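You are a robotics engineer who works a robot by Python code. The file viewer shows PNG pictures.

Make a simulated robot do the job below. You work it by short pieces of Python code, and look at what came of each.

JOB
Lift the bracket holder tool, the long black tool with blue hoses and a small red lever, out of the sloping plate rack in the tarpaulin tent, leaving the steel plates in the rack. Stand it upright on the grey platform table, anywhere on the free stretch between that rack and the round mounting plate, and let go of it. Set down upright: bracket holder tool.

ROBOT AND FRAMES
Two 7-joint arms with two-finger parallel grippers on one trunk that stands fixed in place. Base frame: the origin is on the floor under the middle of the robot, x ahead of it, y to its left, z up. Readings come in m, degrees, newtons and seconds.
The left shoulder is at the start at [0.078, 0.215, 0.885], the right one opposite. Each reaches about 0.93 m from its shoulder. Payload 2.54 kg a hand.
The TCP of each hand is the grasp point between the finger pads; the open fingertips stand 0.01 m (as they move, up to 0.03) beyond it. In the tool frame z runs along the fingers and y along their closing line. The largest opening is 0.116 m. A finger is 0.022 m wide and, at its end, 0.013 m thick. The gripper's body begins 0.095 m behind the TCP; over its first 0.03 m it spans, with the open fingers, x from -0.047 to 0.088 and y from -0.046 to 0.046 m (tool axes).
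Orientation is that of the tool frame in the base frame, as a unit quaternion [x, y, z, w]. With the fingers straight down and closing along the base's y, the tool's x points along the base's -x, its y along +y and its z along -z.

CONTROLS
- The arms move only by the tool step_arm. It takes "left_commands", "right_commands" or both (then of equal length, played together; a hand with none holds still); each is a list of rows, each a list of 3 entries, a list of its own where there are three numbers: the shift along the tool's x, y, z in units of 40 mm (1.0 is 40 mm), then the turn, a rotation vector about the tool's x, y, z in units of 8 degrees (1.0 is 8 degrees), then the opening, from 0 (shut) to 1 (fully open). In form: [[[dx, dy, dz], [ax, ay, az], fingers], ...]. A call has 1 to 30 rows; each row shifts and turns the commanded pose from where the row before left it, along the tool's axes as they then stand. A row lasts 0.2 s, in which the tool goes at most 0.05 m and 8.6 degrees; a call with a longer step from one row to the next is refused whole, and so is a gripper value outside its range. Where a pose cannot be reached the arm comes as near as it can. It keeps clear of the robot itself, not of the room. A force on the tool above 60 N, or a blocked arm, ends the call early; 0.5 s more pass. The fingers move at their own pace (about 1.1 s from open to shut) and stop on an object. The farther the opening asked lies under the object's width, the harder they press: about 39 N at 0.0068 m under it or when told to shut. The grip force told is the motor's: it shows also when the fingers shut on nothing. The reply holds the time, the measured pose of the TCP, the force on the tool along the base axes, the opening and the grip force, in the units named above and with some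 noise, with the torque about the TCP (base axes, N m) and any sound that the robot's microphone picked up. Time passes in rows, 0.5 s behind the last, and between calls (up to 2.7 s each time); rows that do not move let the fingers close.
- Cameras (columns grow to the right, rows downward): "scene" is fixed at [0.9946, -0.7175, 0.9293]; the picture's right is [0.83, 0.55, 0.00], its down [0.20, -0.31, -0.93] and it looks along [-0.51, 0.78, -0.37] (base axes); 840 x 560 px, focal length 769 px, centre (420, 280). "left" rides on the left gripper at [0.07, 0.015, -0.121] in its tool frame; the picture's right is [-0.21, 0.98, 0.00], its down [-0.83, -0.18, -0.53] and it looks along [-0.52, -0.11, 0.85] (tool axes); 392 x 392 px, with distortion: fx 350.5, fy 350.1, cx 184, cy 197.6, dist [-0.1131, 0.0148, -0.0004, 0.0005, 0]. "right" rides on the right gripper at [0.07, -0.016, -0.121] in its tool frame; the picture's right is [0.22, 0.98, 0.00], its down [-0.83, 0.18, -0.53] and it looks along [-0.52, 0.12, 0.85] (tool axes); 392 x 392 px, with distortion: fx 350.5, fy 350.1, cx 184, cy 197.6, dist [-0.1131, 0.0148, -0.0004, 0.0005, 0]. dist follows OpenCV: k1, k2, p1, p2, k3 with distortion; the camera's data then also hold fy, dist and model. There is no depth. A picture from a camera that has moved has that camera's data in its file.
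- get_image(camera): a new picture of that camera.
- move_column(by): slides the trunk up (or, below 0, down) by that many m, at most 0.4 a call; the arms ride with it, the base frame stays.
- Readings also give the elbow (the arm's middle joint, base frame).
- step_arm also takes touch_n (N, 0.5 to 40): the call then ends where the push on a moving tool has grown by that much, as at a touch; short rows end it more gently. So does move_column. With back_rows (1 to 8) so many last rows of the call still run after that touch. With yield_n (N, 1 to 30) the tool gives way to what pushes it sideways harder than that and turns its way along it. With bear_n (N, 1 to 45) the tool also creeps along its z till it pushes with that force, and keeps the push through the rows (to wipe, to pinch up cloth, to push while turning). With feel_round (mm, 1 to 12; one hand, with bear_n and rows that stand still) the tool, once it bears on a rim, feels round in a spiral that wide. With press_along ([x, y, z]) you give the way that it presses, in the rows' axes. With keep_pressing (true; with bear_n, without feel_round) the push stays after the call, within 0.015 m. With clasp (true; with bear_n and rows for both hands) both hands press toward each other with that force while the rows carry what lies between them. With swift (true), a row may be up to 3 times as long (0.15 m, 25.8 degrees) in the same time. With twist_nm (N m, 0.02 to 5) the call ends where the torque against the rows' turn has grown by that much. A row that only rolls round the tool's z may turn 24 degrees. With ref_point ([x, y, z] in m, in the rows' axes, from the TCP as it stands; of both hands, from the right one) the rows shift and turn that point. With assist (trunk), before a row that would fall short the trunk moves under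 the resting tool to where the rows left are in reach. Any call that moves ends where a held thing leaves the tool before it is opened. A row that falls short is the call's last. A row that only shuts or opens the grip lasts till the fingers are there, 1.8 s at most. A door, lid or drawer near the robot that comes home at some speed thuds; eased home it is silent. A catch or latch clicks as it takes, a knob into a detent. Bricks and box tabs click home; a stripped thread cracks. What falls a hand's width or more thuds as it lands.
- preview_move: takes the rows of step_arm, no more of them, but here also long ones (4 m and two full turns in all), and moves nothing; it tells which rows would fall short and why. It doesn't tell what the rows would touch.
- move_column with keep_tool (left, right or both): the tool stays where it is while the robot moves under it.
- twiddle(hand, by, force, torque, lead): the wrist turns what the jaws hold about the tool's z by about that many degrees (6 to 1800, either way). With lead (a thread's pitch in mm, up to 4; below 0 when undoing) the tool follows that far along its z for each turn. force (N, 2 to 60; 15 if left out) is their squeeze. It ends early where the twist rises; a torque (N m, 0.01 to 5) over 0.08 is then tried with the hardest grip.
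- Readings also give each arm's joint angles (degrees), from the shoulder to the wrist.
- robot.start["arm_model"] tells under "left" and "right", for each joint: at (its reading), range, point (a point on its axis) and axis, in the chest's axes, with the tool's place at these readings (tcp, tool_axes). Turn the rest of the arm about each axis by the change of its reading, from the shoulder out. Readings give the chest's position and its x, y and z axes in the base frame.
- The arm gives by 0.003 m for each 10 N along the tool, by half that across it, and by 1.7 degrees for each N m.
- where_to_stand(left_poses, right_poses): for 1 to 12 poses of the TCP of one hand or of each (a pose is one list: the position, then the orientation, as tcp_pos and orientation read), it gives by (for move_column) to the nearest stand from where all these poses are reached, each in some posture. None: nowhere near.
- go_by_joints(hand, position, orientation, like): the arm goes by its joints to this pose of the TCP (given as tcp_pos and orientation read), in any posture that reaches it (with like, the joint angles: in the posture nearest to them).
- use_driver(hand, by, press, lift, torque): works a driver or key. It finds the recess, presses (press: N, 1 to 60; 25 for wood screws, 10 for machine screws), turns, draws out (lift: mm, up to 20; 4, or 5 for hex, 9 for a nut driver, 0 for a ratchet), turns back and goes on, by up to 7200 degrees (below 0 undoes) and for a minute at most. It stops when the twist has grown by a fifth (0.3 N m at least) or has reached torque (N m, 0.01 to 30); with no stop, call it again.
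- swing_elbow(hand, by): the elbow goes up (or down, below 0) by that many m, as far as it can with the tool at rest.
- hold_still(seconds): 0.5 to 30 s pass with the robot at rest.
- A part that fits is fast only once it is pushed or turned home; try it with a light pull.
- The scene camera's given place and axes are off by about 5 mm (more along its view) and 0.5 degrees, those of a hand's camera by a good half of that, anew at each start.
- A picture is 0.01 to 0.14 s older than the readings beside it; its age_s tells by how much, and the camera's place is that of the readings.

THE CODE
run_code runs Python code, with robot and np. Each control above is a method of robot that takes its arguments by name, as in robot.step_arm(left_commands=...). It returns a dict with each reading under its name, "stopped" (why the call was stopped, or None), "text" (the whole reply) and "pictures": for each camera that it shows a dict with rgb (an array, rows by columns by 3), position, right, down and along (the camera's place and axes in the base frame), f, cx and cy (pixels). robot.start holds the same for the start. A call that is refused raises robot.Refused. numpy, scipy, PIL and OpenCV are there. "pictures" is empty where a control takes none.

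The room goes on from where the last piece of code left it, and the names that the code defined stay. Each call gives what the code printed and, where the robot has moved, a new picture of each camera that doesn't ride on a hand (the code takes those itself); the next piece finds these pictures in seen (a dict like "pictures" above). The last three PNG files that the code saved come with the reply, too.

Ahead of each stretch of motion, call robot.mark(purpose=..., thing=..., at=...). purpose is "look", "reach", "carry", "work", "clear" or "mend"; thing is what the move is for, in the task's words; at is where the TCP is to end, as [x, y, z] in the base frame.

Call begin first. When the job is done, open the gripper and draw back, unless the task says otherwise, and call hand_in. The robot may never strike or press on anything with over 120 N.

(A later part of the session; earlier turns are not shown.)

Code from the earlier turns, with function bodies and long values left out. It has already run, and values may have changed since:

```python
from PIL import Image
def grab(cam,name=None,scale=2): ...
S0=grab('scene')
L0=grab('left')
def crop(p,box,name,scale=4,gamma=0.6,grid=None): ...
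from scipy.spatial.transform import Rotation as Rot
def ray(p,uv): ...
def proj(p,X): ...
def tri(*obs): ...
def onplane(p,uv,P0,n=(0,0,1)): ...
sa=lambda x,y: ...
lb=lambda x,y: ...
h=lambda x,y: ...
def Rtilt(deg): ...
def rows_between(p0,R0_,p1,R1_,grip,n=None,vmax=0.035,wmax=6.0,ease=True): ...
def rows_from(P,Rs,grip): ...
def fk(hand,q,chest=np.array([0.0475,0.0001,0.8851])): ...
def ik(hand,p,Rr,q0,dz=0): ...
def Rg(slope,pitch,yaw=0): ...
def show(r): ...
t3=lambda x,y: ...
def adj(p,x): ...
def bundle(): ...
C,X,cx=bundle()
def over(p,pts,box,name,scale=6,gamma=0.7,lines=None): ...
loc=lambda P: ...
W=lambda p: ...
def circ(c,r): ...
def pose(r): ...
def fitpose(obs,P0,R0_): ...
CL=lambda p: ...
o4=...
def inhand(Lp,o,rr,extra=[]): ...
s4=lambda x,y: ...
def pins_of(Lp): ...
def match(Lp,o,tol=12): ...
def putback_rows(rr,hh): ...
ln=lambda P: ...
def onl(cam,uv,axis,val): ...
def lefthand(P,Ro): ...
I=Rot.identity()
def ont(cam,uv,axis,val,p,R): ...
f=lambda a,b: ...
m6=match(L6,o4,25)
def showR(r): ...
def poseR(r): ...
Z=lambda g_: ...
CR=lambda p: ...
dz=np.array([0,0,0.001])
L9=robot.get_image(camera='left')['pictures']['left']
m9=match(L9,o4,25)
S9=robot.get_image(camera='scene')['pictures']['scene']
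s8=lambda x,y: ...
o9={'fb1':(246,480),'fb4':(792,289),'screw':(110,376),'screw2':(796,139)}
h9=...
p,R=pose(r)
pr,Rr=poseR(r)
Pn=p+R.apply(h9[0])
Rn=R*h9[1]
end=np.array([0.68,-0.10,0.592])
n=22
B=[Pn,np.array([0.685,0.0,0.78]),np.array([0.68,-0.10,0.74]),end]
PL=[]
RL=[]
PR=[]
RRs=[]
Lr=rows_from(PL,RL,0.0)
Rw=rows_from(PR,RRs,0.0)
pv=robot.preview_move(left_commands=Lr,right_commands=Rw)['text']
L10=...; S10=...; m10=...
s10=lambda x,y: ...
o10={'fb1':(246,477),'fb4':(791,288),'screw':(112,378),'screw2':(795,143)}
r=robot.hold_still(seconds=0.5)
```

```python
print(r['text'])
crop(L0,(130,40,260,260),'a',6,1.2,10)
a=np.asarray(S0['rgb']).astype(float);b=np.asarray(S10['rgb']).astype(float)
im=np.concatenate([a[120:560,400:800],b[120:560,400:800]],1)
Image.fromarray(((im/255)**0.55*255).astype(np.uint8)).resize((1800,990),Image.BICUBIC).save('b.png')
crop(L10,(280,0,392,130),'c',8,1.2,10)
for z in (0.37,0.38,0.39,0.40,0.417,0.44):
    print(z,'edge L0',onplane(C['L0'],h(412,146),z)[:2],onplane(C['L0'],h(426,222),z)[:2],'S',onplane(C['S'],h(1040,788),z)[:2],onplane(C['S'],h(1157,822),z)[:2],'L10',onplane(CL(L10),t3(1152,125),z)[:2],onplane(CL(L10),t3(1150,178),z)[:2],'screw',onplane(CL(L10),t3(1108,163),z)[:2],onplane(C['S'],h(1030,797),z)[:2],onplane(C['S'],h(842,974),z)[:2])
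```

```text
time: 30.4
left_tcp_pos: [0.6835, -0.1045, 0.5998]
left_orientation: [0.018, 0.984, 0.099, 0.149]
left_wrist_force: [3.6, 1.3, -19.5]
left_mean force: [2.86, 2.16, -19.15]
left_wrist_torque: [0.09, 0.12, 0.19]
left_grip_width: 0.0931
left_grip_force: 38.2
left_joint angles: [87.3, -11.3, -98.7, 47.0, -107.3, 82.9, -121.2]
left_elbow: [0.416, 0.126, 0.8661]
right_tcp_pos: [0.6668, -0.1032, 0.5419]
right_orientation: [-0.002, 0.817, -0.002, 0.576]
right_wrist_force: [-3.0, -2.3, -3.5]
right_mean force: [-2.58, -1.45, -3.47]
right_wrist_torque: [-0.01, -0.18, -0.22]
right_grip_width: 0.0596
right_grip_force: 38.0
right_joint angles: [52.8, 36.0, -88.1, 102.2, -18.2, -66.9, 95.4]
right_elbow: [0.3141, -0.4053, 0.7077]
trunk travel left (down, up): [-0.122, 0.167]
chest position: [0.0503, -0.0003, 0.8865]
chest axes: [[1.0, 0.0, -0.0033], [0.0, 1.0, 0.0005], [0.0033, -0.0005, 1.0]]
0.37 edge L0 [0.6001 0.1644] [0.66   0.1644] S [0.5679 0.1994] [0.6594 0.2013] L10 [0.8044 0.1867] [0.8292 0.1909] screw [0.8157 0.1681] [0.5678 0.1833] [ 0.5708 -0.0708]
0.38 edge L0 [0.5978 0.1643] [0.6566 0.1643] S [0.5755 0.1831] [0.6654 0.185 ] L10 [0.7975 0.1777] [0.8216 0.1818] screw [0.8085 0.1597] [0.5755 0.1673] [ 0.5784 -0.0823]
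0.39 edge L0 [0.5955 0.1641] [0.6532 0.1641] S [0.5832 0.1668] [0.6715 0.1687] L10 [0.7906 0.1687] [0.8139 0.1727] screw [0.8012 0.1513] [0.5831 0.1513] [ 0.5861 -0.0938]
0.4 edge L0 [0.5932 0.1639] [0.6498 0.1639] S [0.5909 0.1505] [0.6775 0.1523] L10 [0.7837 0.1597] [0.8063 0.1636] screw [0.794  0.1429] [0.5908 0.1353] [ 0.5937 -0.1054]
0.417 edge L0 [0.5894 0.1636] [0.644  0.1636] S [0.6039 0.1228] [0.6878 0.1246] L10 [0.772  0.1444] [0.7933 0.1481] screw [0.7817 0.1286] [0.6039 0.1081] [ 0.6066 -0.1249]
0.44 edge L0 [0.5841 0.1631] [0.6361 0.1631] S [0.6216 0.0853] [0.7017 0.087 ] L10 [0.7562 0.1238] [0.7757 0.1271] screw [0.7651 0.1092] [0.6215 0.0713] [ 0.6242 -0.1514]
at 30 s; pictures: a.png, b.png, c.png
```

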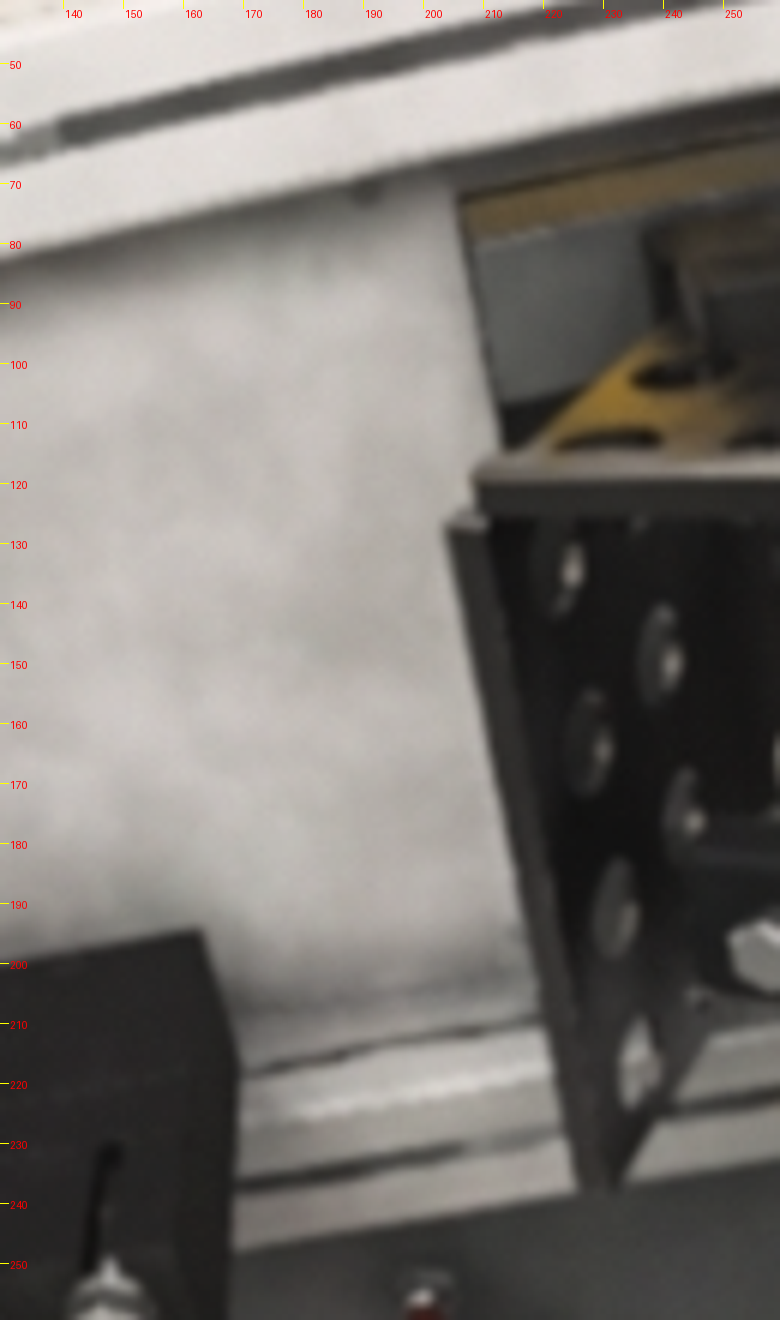

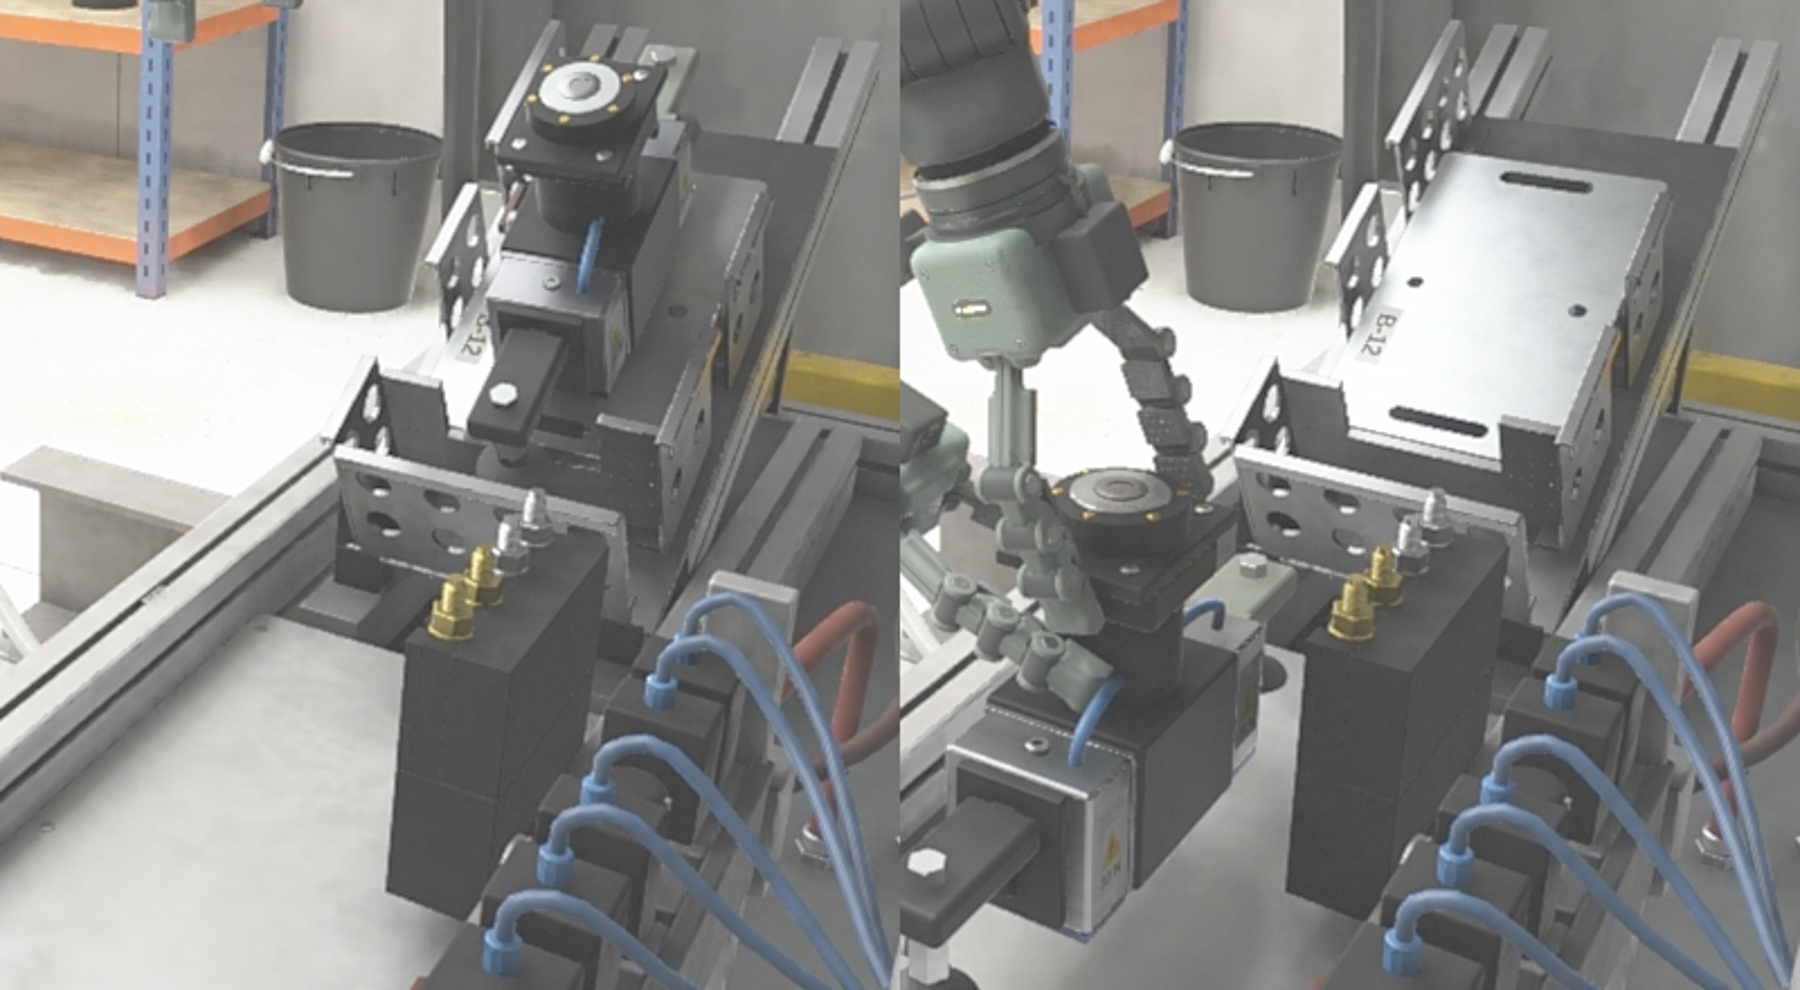

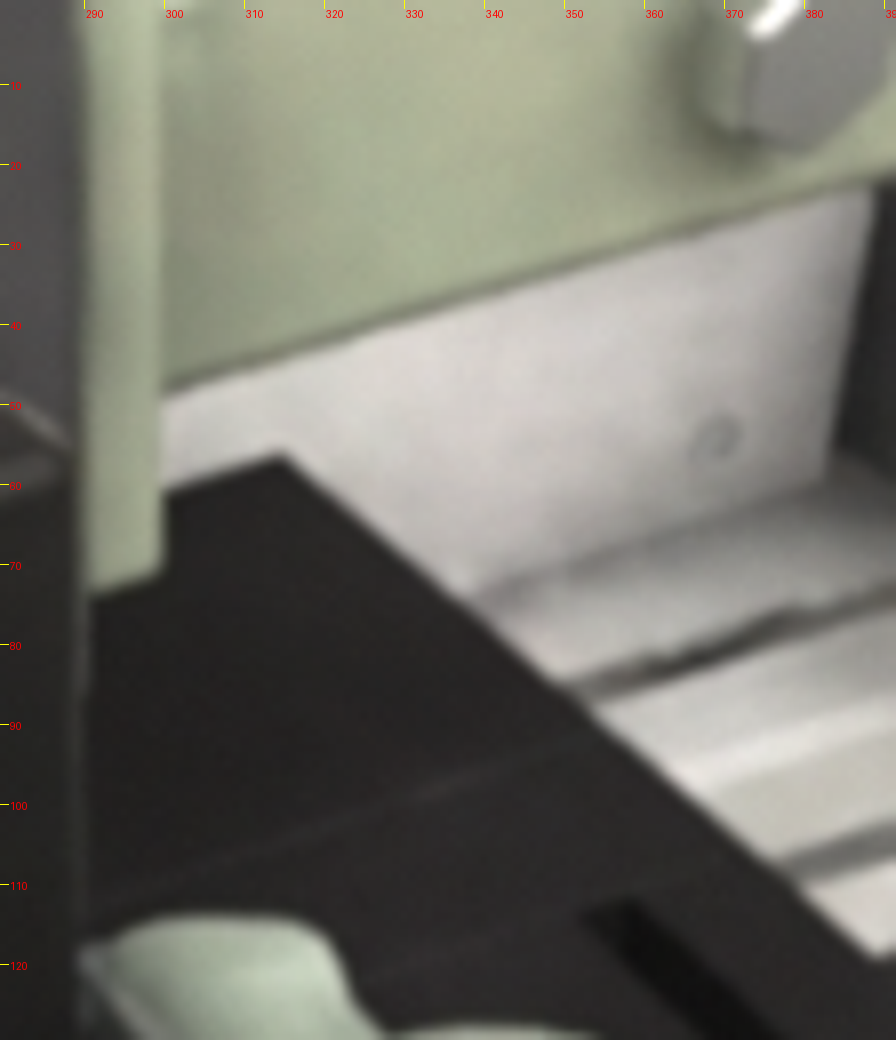

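```python
for uv in[(180,705),(235,708)]: print('housing',onplane(C['S'],s10(*uv),np.array([0,-0.133,0]),[0,1,0]))
for uv in[(380,838),(400,868),(420,900)]: print('rail',onplane(C['S'],s10(*uv),0.44))
p,R=pose(r);pr,Rr=poseR(r)
dzs=np.r_[0,np.cumsum([0.005]*7+[0.003]*7)]
Lr=rows_from([p-[0,0,d] for d in dzs],[R]*len(dzs),0.0);Rw=rows_from([pr-[0,0,d] for d in dzs],[Rr]*len(dzs),0.0)
pv=robot.preview_move(left_commands=Lr,right_commands=Rw)['text'];print(pv)
if 'every row' in pv:
    robot.mark(purpose='carry',thing='bracket holder tool',at=[0.683,-0.104,0.554])
    r=robot.step_arm(left_commands=Lr,right_commands=Rw,touch_n=10);show(r);showR(r)
    L11=robot.get_image(camera='left')['pictures']['left'];m11=match(L11,o4,25)
    print(np.array([np.array(m11[n])-m10[n] for n in m11 if n in m10])/3)
    crop(L11,(0,0,392,392),'b',2,0.8)
    S11=robot.get_image(camera='scene')['pictures']['scene']
    crop(S11,(300,220,660,560),'a',4,0.55,20)
```

```text
housing [ 0.5097 -0.133   0.5046]
housing [ 0.5293 -0.133   0.5098]
rail [ 0.5358 -0.0743  0.44  ]
rail [ 0.5502 -0.0844  0.44  ]
rail [ 0.5647 -0.0951  0.44  ]
every row is in reach
stopped stopped in row 14 (left hand): the force on the tool changed by as much as was asked; the commanded pose now lies on the row's line, as far along as the tool got
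time 33.6
left_tcp_pos [0.6835, -0.1056, 0.554]
left_orientation [0.018, 0.984, 0.101, 0.147]
left_wrist_force [3.5, 1.0, -23.7]
left_wrist_torque [-0.06, -0.02, -0.06]
left_grip_width 0.0931
left_grip_force 38.2
left_joint angles [83.3, -12.8, -100.9, 43.2, -108.7, 79.3, -121.5]
chest position [0.0481, -0.0005, 0.8836]
* left joints allow a turn about the tool's z of [50.0, -300.0]
* right joints allow a turn about the tool's z of [140.0, -310.0]
* stopped in row 14 (left hand) the force on the tool changed by as much as was asked; the commanded pose now lies on the row's line, as far along as the tool got
right_tcp_pos [0.6672, -0.1023, 0.4969]
right_orientation [-0.002, 0.817, -0.001, 0.576]
right_wrist_force [-3.6, -1.5, 0.4]
right_wrist_torque [-0.03, 0.1, -0.05]
right_grip_width 0.0596
right_grip_force 38.1
right_joint angles [49.5, 33.8, -89.2, 96.0, -23.1, -63.9, 99.7]
right_elbow [0.3092, -0.391, 0.6903]
[[-0.1448 -0.3574]
 [ 0.1129 -0.2459]
 [-0.2585 -0.3382]
 [ 0.0266  0.0834]
 [-0.0439 -0.1023]]
at 34 s; pictures: scene, b.png, a.png
```

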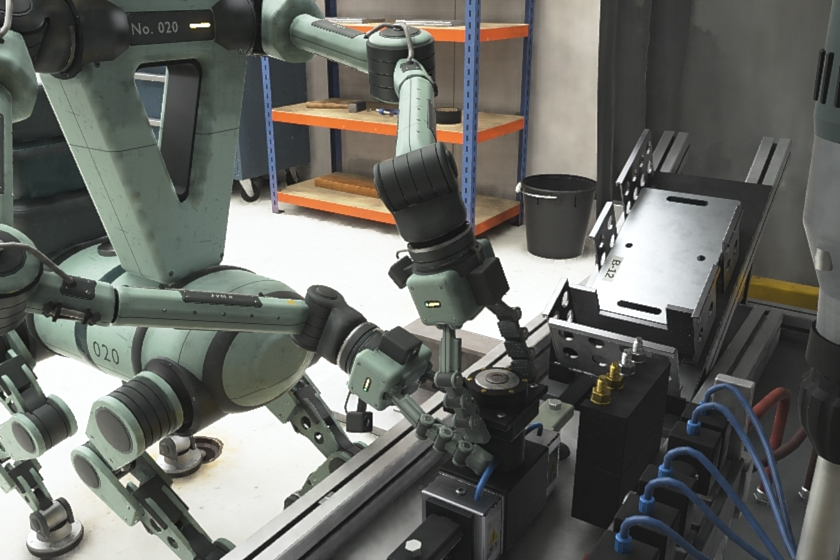

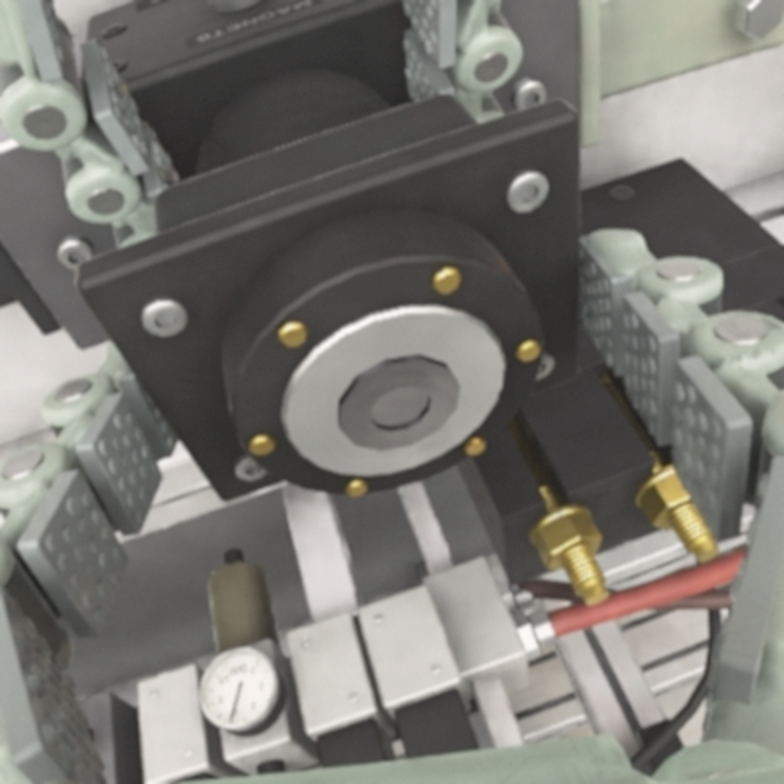

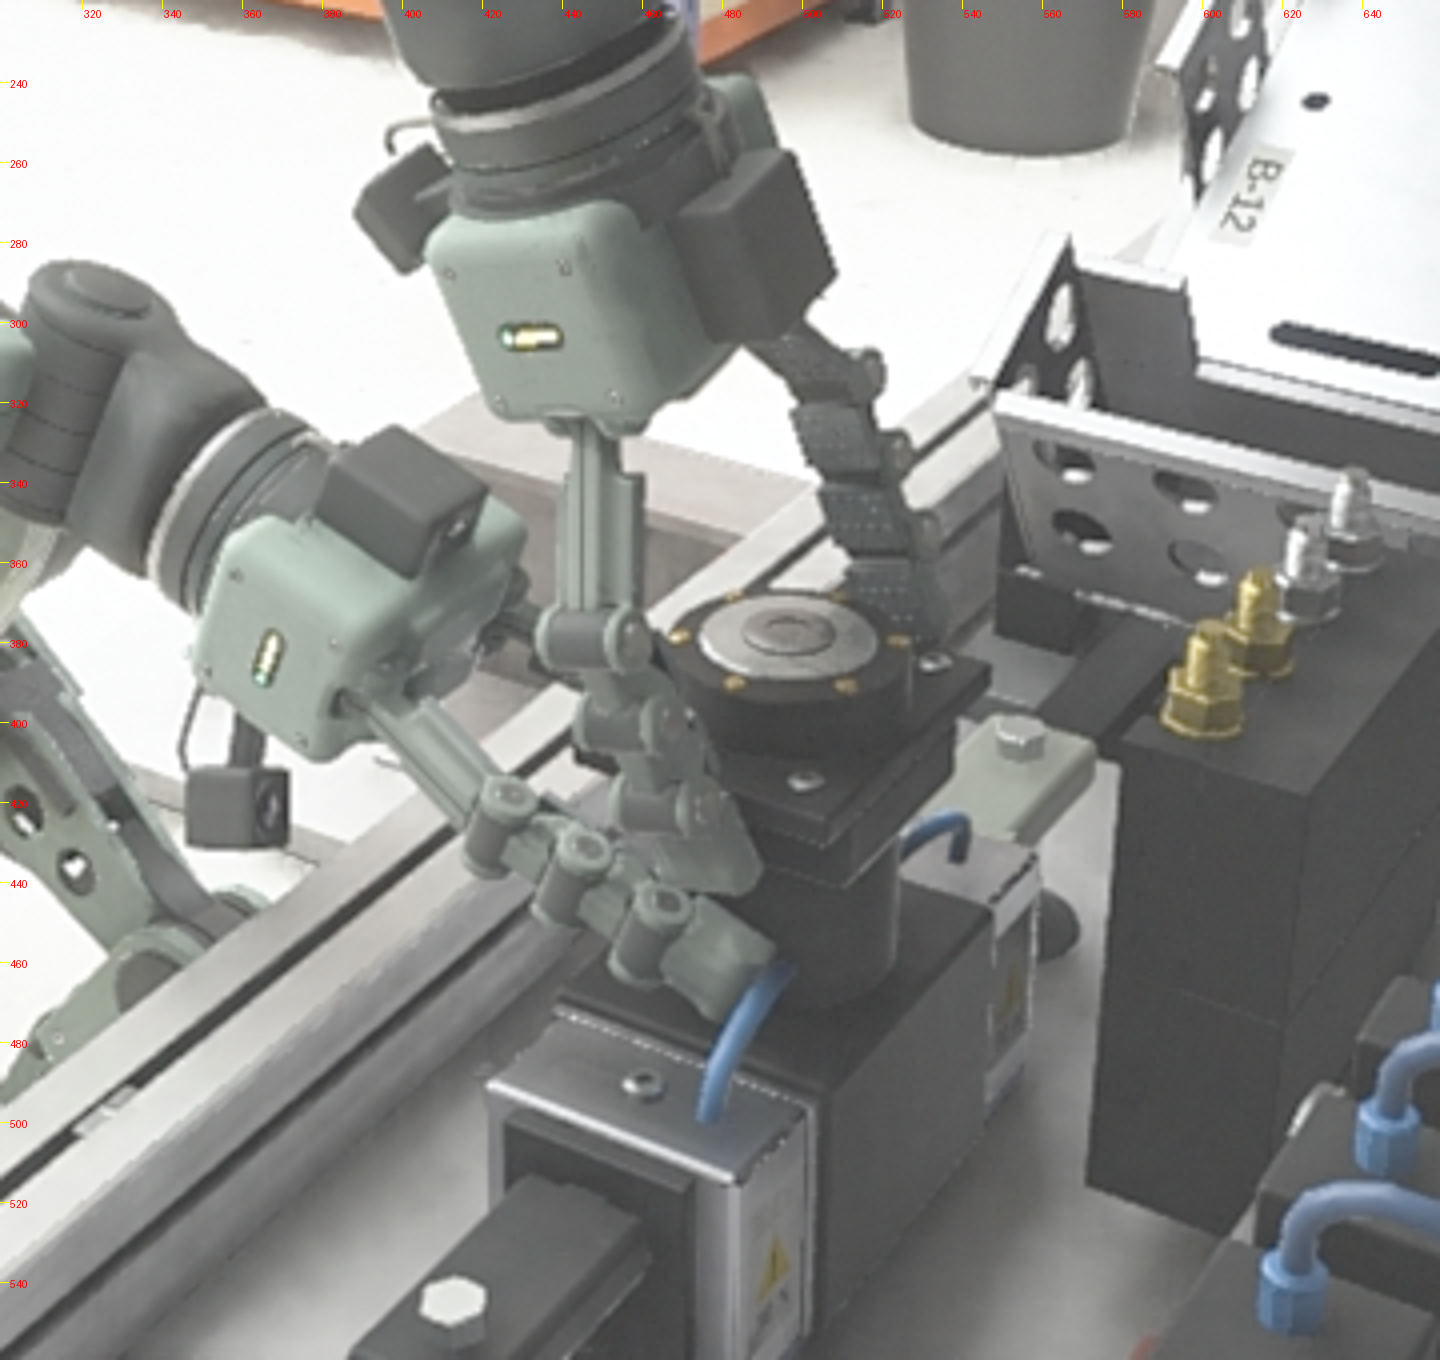

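```python
p,R=pose(r);pr,Rr=poseR(r)
Lr=rows_from([p-[0,0,d] for d in (0,0.003,0.006,0.008)],[R]*4,0.0);Rw=rows_from([pr-[0,0,d] for d in (0,0.001,0.002,0.0025)],[Rr]*4,0.0)
r=robot.step_arm(left_commands=Lr,right_commands=Rw);show(r);showR(r)
p,R=pose(r);pr,Rr=poseR(r)
al=R.apply([0,0,1]);ar=Rr.apply([0,0,1])
endL=p+np.array([-0.07,0.03,0.15]);endR=pr-0.10*ar+np.array([0,0,0.01])
def bez(B,n):
    out=[]
    for t in np.linspace(0,1,n+1):
        s=3*t*t-2*t**3;out.append((1-s)**2*B[0]+2*s*(1-s)*B[1]+s*s*B[2])
    return out
LrOut=rows_from(bez([p,p+[-0.02,0,0.09],endL],8),[R]*9,1.0);RwOut=rows_from(bez([pr,pr-0.06*ar,endR],8),[Rr]*9,0.78)
print(robot.preview_move(left_commands=[Z(1.0)]+LrOut,right_commands=[Z(0.78)]+RwOut)['text'])
```

```text
stopped None
time 34.3
left_tcp_pos [0.6834, -0.1056, 0.554]
left_orientation [0.016, 0.984, 0.101, 0.147]
left_wrist_force [4.6, 1.4, -11.6]
left_wrist_torque [0.15, 0.35, 0.1]
left_grip_width 0.0931
left_grip_force 38.4
left_joint angles [83.2, -13.0, -100.9, 42.9, -108.7, 79.2, -121.7]
chest position [0.0488, -0.0, 0.8856]
* left joints allow a turn about the tool's z of [50.0, -300.0]
* right joints allow a turn about the tool's z of [140.0, -310.0]
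right_tcp_pos [0.6671, -0.1022, 0.4969]
right_orientation [-0.002, 0.817, -0.001, 0.577]
right_wrist_force [-4.2, -1.8, -0.1]
right_wrist_torque [-0.18, 0.06, -0.62]
right_grip_width 0.0596
right_grip_force 37.7
right_joint angles [49.3, 33.8, -89.1, 95.7, -23.3, -63.7, 99.8]
right_elbow [0.3066, -0.3954, 0.692]
every row is in reach
at 34 s; pictures: scene
```

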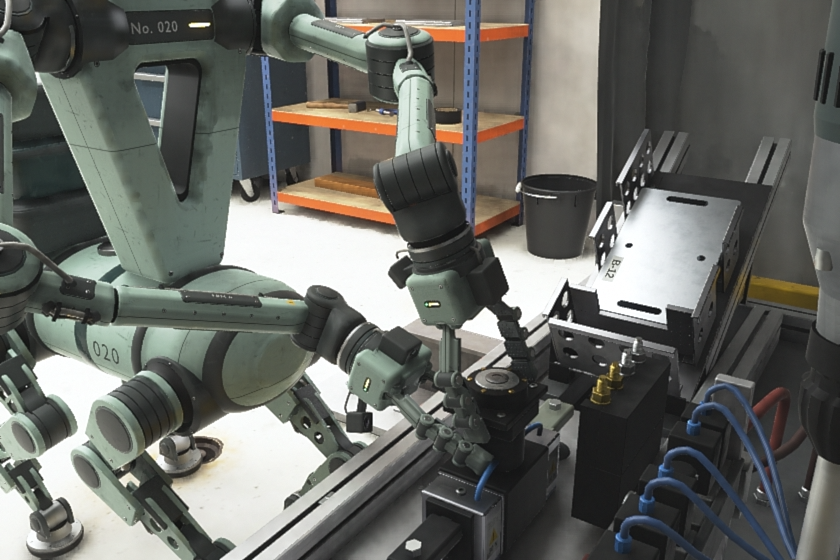

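```python
endL=p+np.array([-0.07,0.05,0.17]);endR=pr-0.13*ar+np.array([0,0,0.015])
LrOut=rows_from(bez([p,p+[-0.02,-0.01,0.10],endL],8),[R]*9,1.0);RwOut=rows_from(bez([pr,pr-0.075*ar,endR],8),[Rr]*9,[0.8,0.8,0.85,0.9,1,1,1,1])
Lr=[Z(1.0)]+LrOut;Rw=[Z(0.8)]+RwOut
pv=robot.preview_move(left_commands=Lr,right_commands=Rw)['text'];print(pv)
if 'every row' in pv:
    robot.mark(purpose='clear',thing='bracket holder tool',at=[float(x) for x in endL])
    r=robot.step_arm(left_commands=Lr,right_commands=Rw);show(r);showR(r)
    L12=grab('left',scale=3);R12=grab('right',scale=2)
    S12=robot.get_image(camera='scene')['pictures']['scene']
    crop(S12,(300,220,660,560),'a',4,0.55,20)
```

```text
every row is in reach
stopped None
time 38.9
left_tcp_pos [0.6124, -0.0521, 0.7136]
left_orientation [0.021, 0.984, 0.096, 0.15]
left_wrist_force [0.0, -0.6, 0.1]
left_wrist_torque [0.0, 0.02, 0.03]
left_grip_width 0.1155
left_grip_force 0.0
left_joint angles [98.7, 4.7, -93.4, 78.2, -100.9, 94.3, -109.9]
chest position [0.0469, 0.0001, 0.884]
* left joints allow a turn about the tool's z of [60.0, -290.0]
* right joints allow a turn about the tool's z of [150.0, -310.0]
right_tcp_pos [0.546, -0.1011, 0.5531]
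right_orientation [-0.003, 0.817, 0.001, 0.576]
right_wrist_force [-0.1, 0.2, -0.3]
right_wrist_torque [0.05, -0.01, 0.02]
right_grip_width 0.1155
right_grip_force 0.1
right_joint angles [44.6, 41.7, -90.3, 121.8, -26.3, -81.0, 94.4]
right_elbow [0.2726, -0.4325, 0.6874]
{'position': array([ 0.5108, -0.0558,  0.8097]), 'right': array([0.2158, 0.9428, 0.2542]), 'down': array([ 0.626 , -0.3334,  0.705 ]), 'along': array([ 0.7494,  0.007 , -0.6621]), 'f': 350.5, 'cx': 184.0, 'cy': 197.6, 'fy': 350.1, 'dist': array([-0.1131,  0.0148, -0.0004,  0.0005,  0.    ]), 'model': 'radial', 'age_s': 0.102}
{'position': array([ 0.4071, -0.117 ,  0.5279]), 'right': array([-0.0761,  0.9761, -0.2037]), 'down': array([-0.2254,  0.1822,  0.957 ]), 'along': array([0.9713, 0.1188, 0.2062]), 'f': 350.5, 'cx': 184.0, 'cy': 197.6, 'fy': 350.1, 'dist': array([-0.1131,  0.0148, -0.0004,  0.0005,  0.    ]), 'model': 'radial', 'age_s': 0.088}
at 39 s; pictures: scene, left.png, right.png, a.png
```

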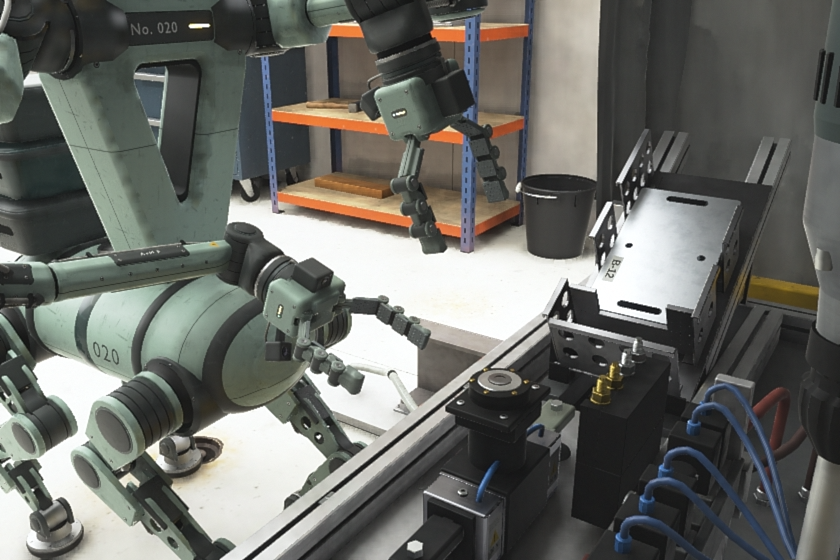

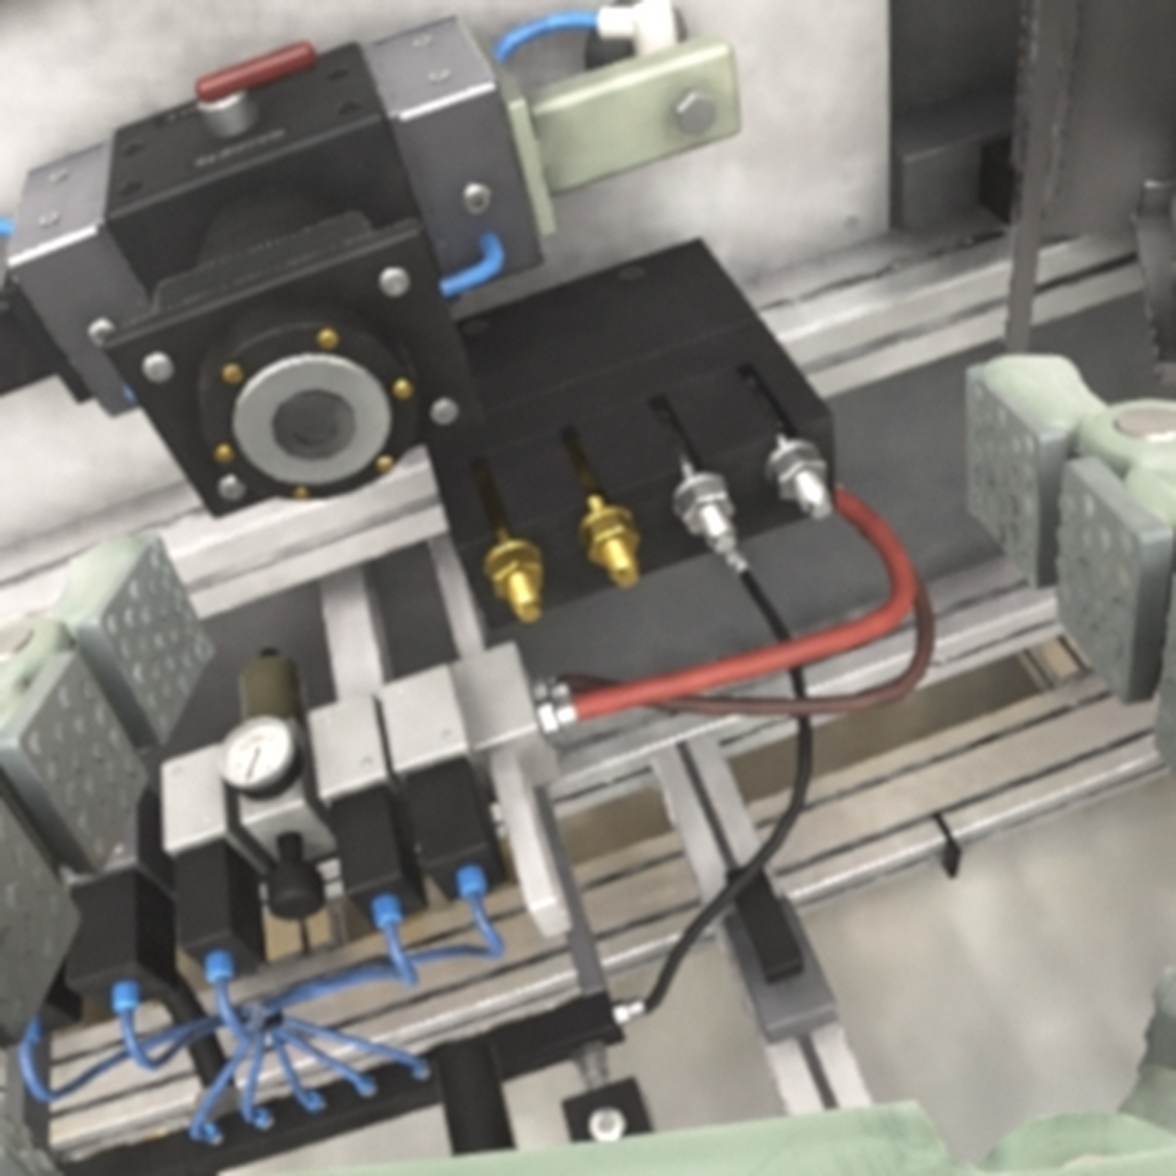

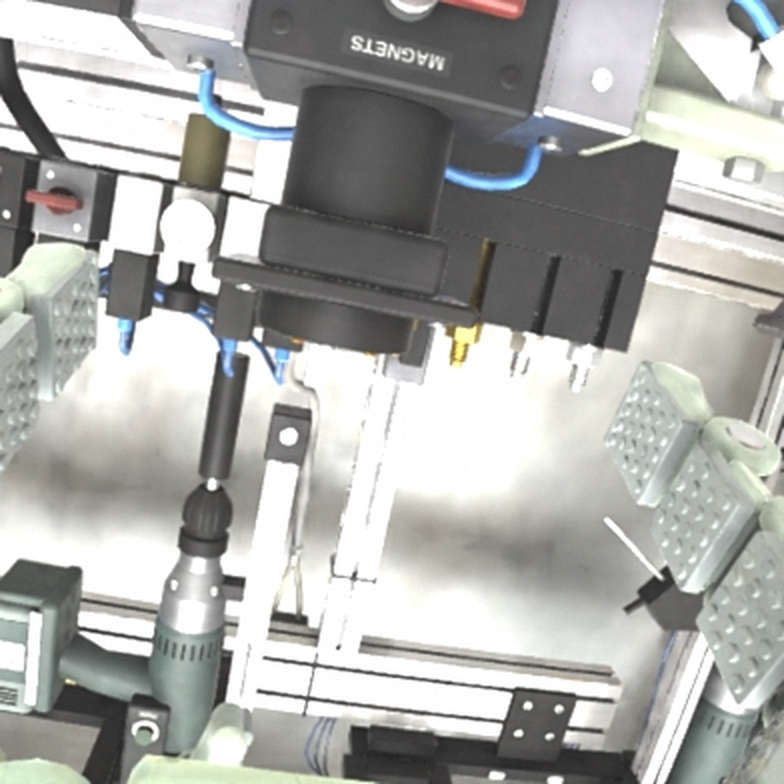

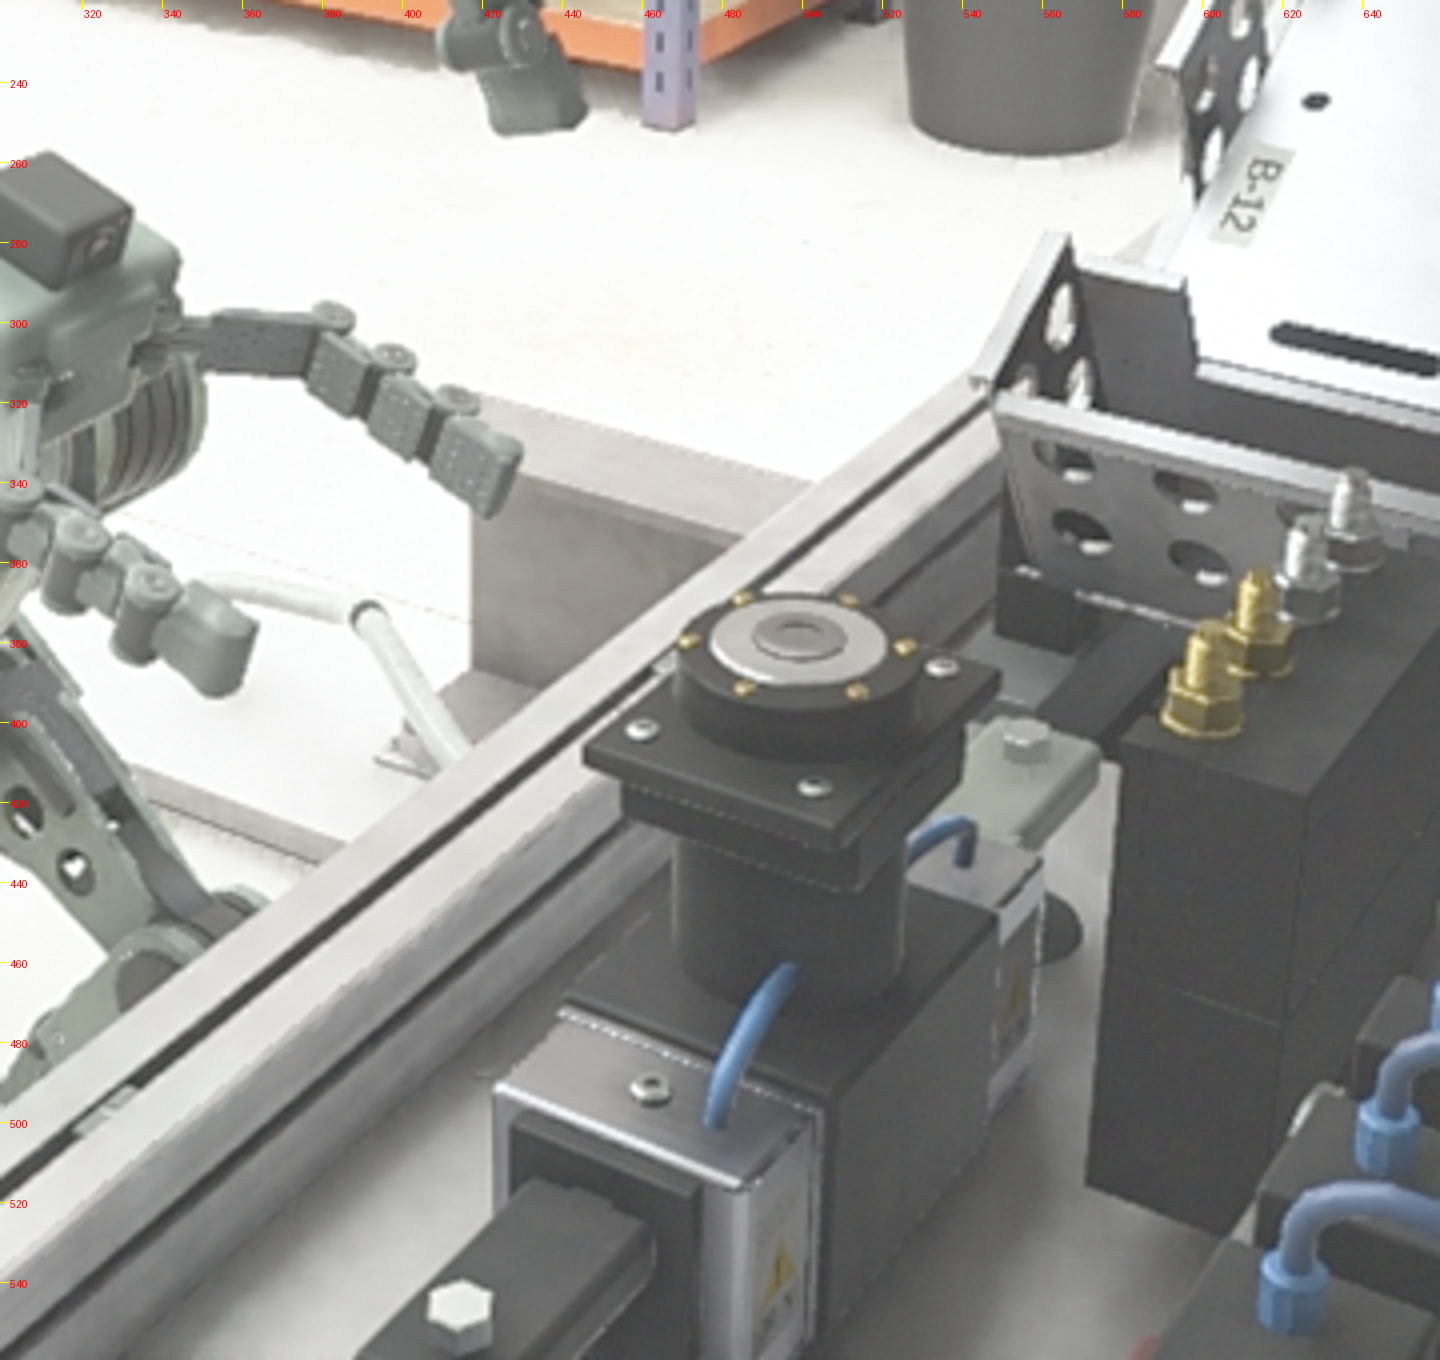

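```python
oL={'pinA':(232,373),'pinB':(223,453),'pinC':(302,493),'pinD':(385,464),'pinE':(402,388),'pinF':(327,338),'fb1':(157,367),'fb2':(230,487),'fb3':(443,410),'fb4':(393,281),'screw2':(476,197),'hex2':(694,113)}
oS={'hex':(459,1302),'hex2':(1027,732),'screw':(650,1085),'fb1':(642,729),'fb2':(814,787),'fb3':(941,666),'pinA':(688,640),'pinB':(744,689),'pinC':(856,691),'pinD':(906,646)}
P,Ro,e=fitpose([(CL(L12),n,t3(*uv)) for n,uv in oL.items()]+[(C['S'],n,s10(*uv)) for n,uv in oS.items()],np.array([0.68,-0.1,0.546]),I)
print(P,Ro.as_euler('xyz',degrees=True),e,'base z',P[2]-0.153,'ends y',P[1]-0.178,P[1]+0.178)
```

```text
[ 0.6861 -0.1011  0.5451] [-0.0237  0.2908 -0.1063] 0.4409096211547666 base z 0.3920768644331395 ends y -0.27906833636159684 0.07693166363840313
at 39 s; pictures: none, as the robot has not moved
```

Request:
hand_in()

```text
Handed in.
```

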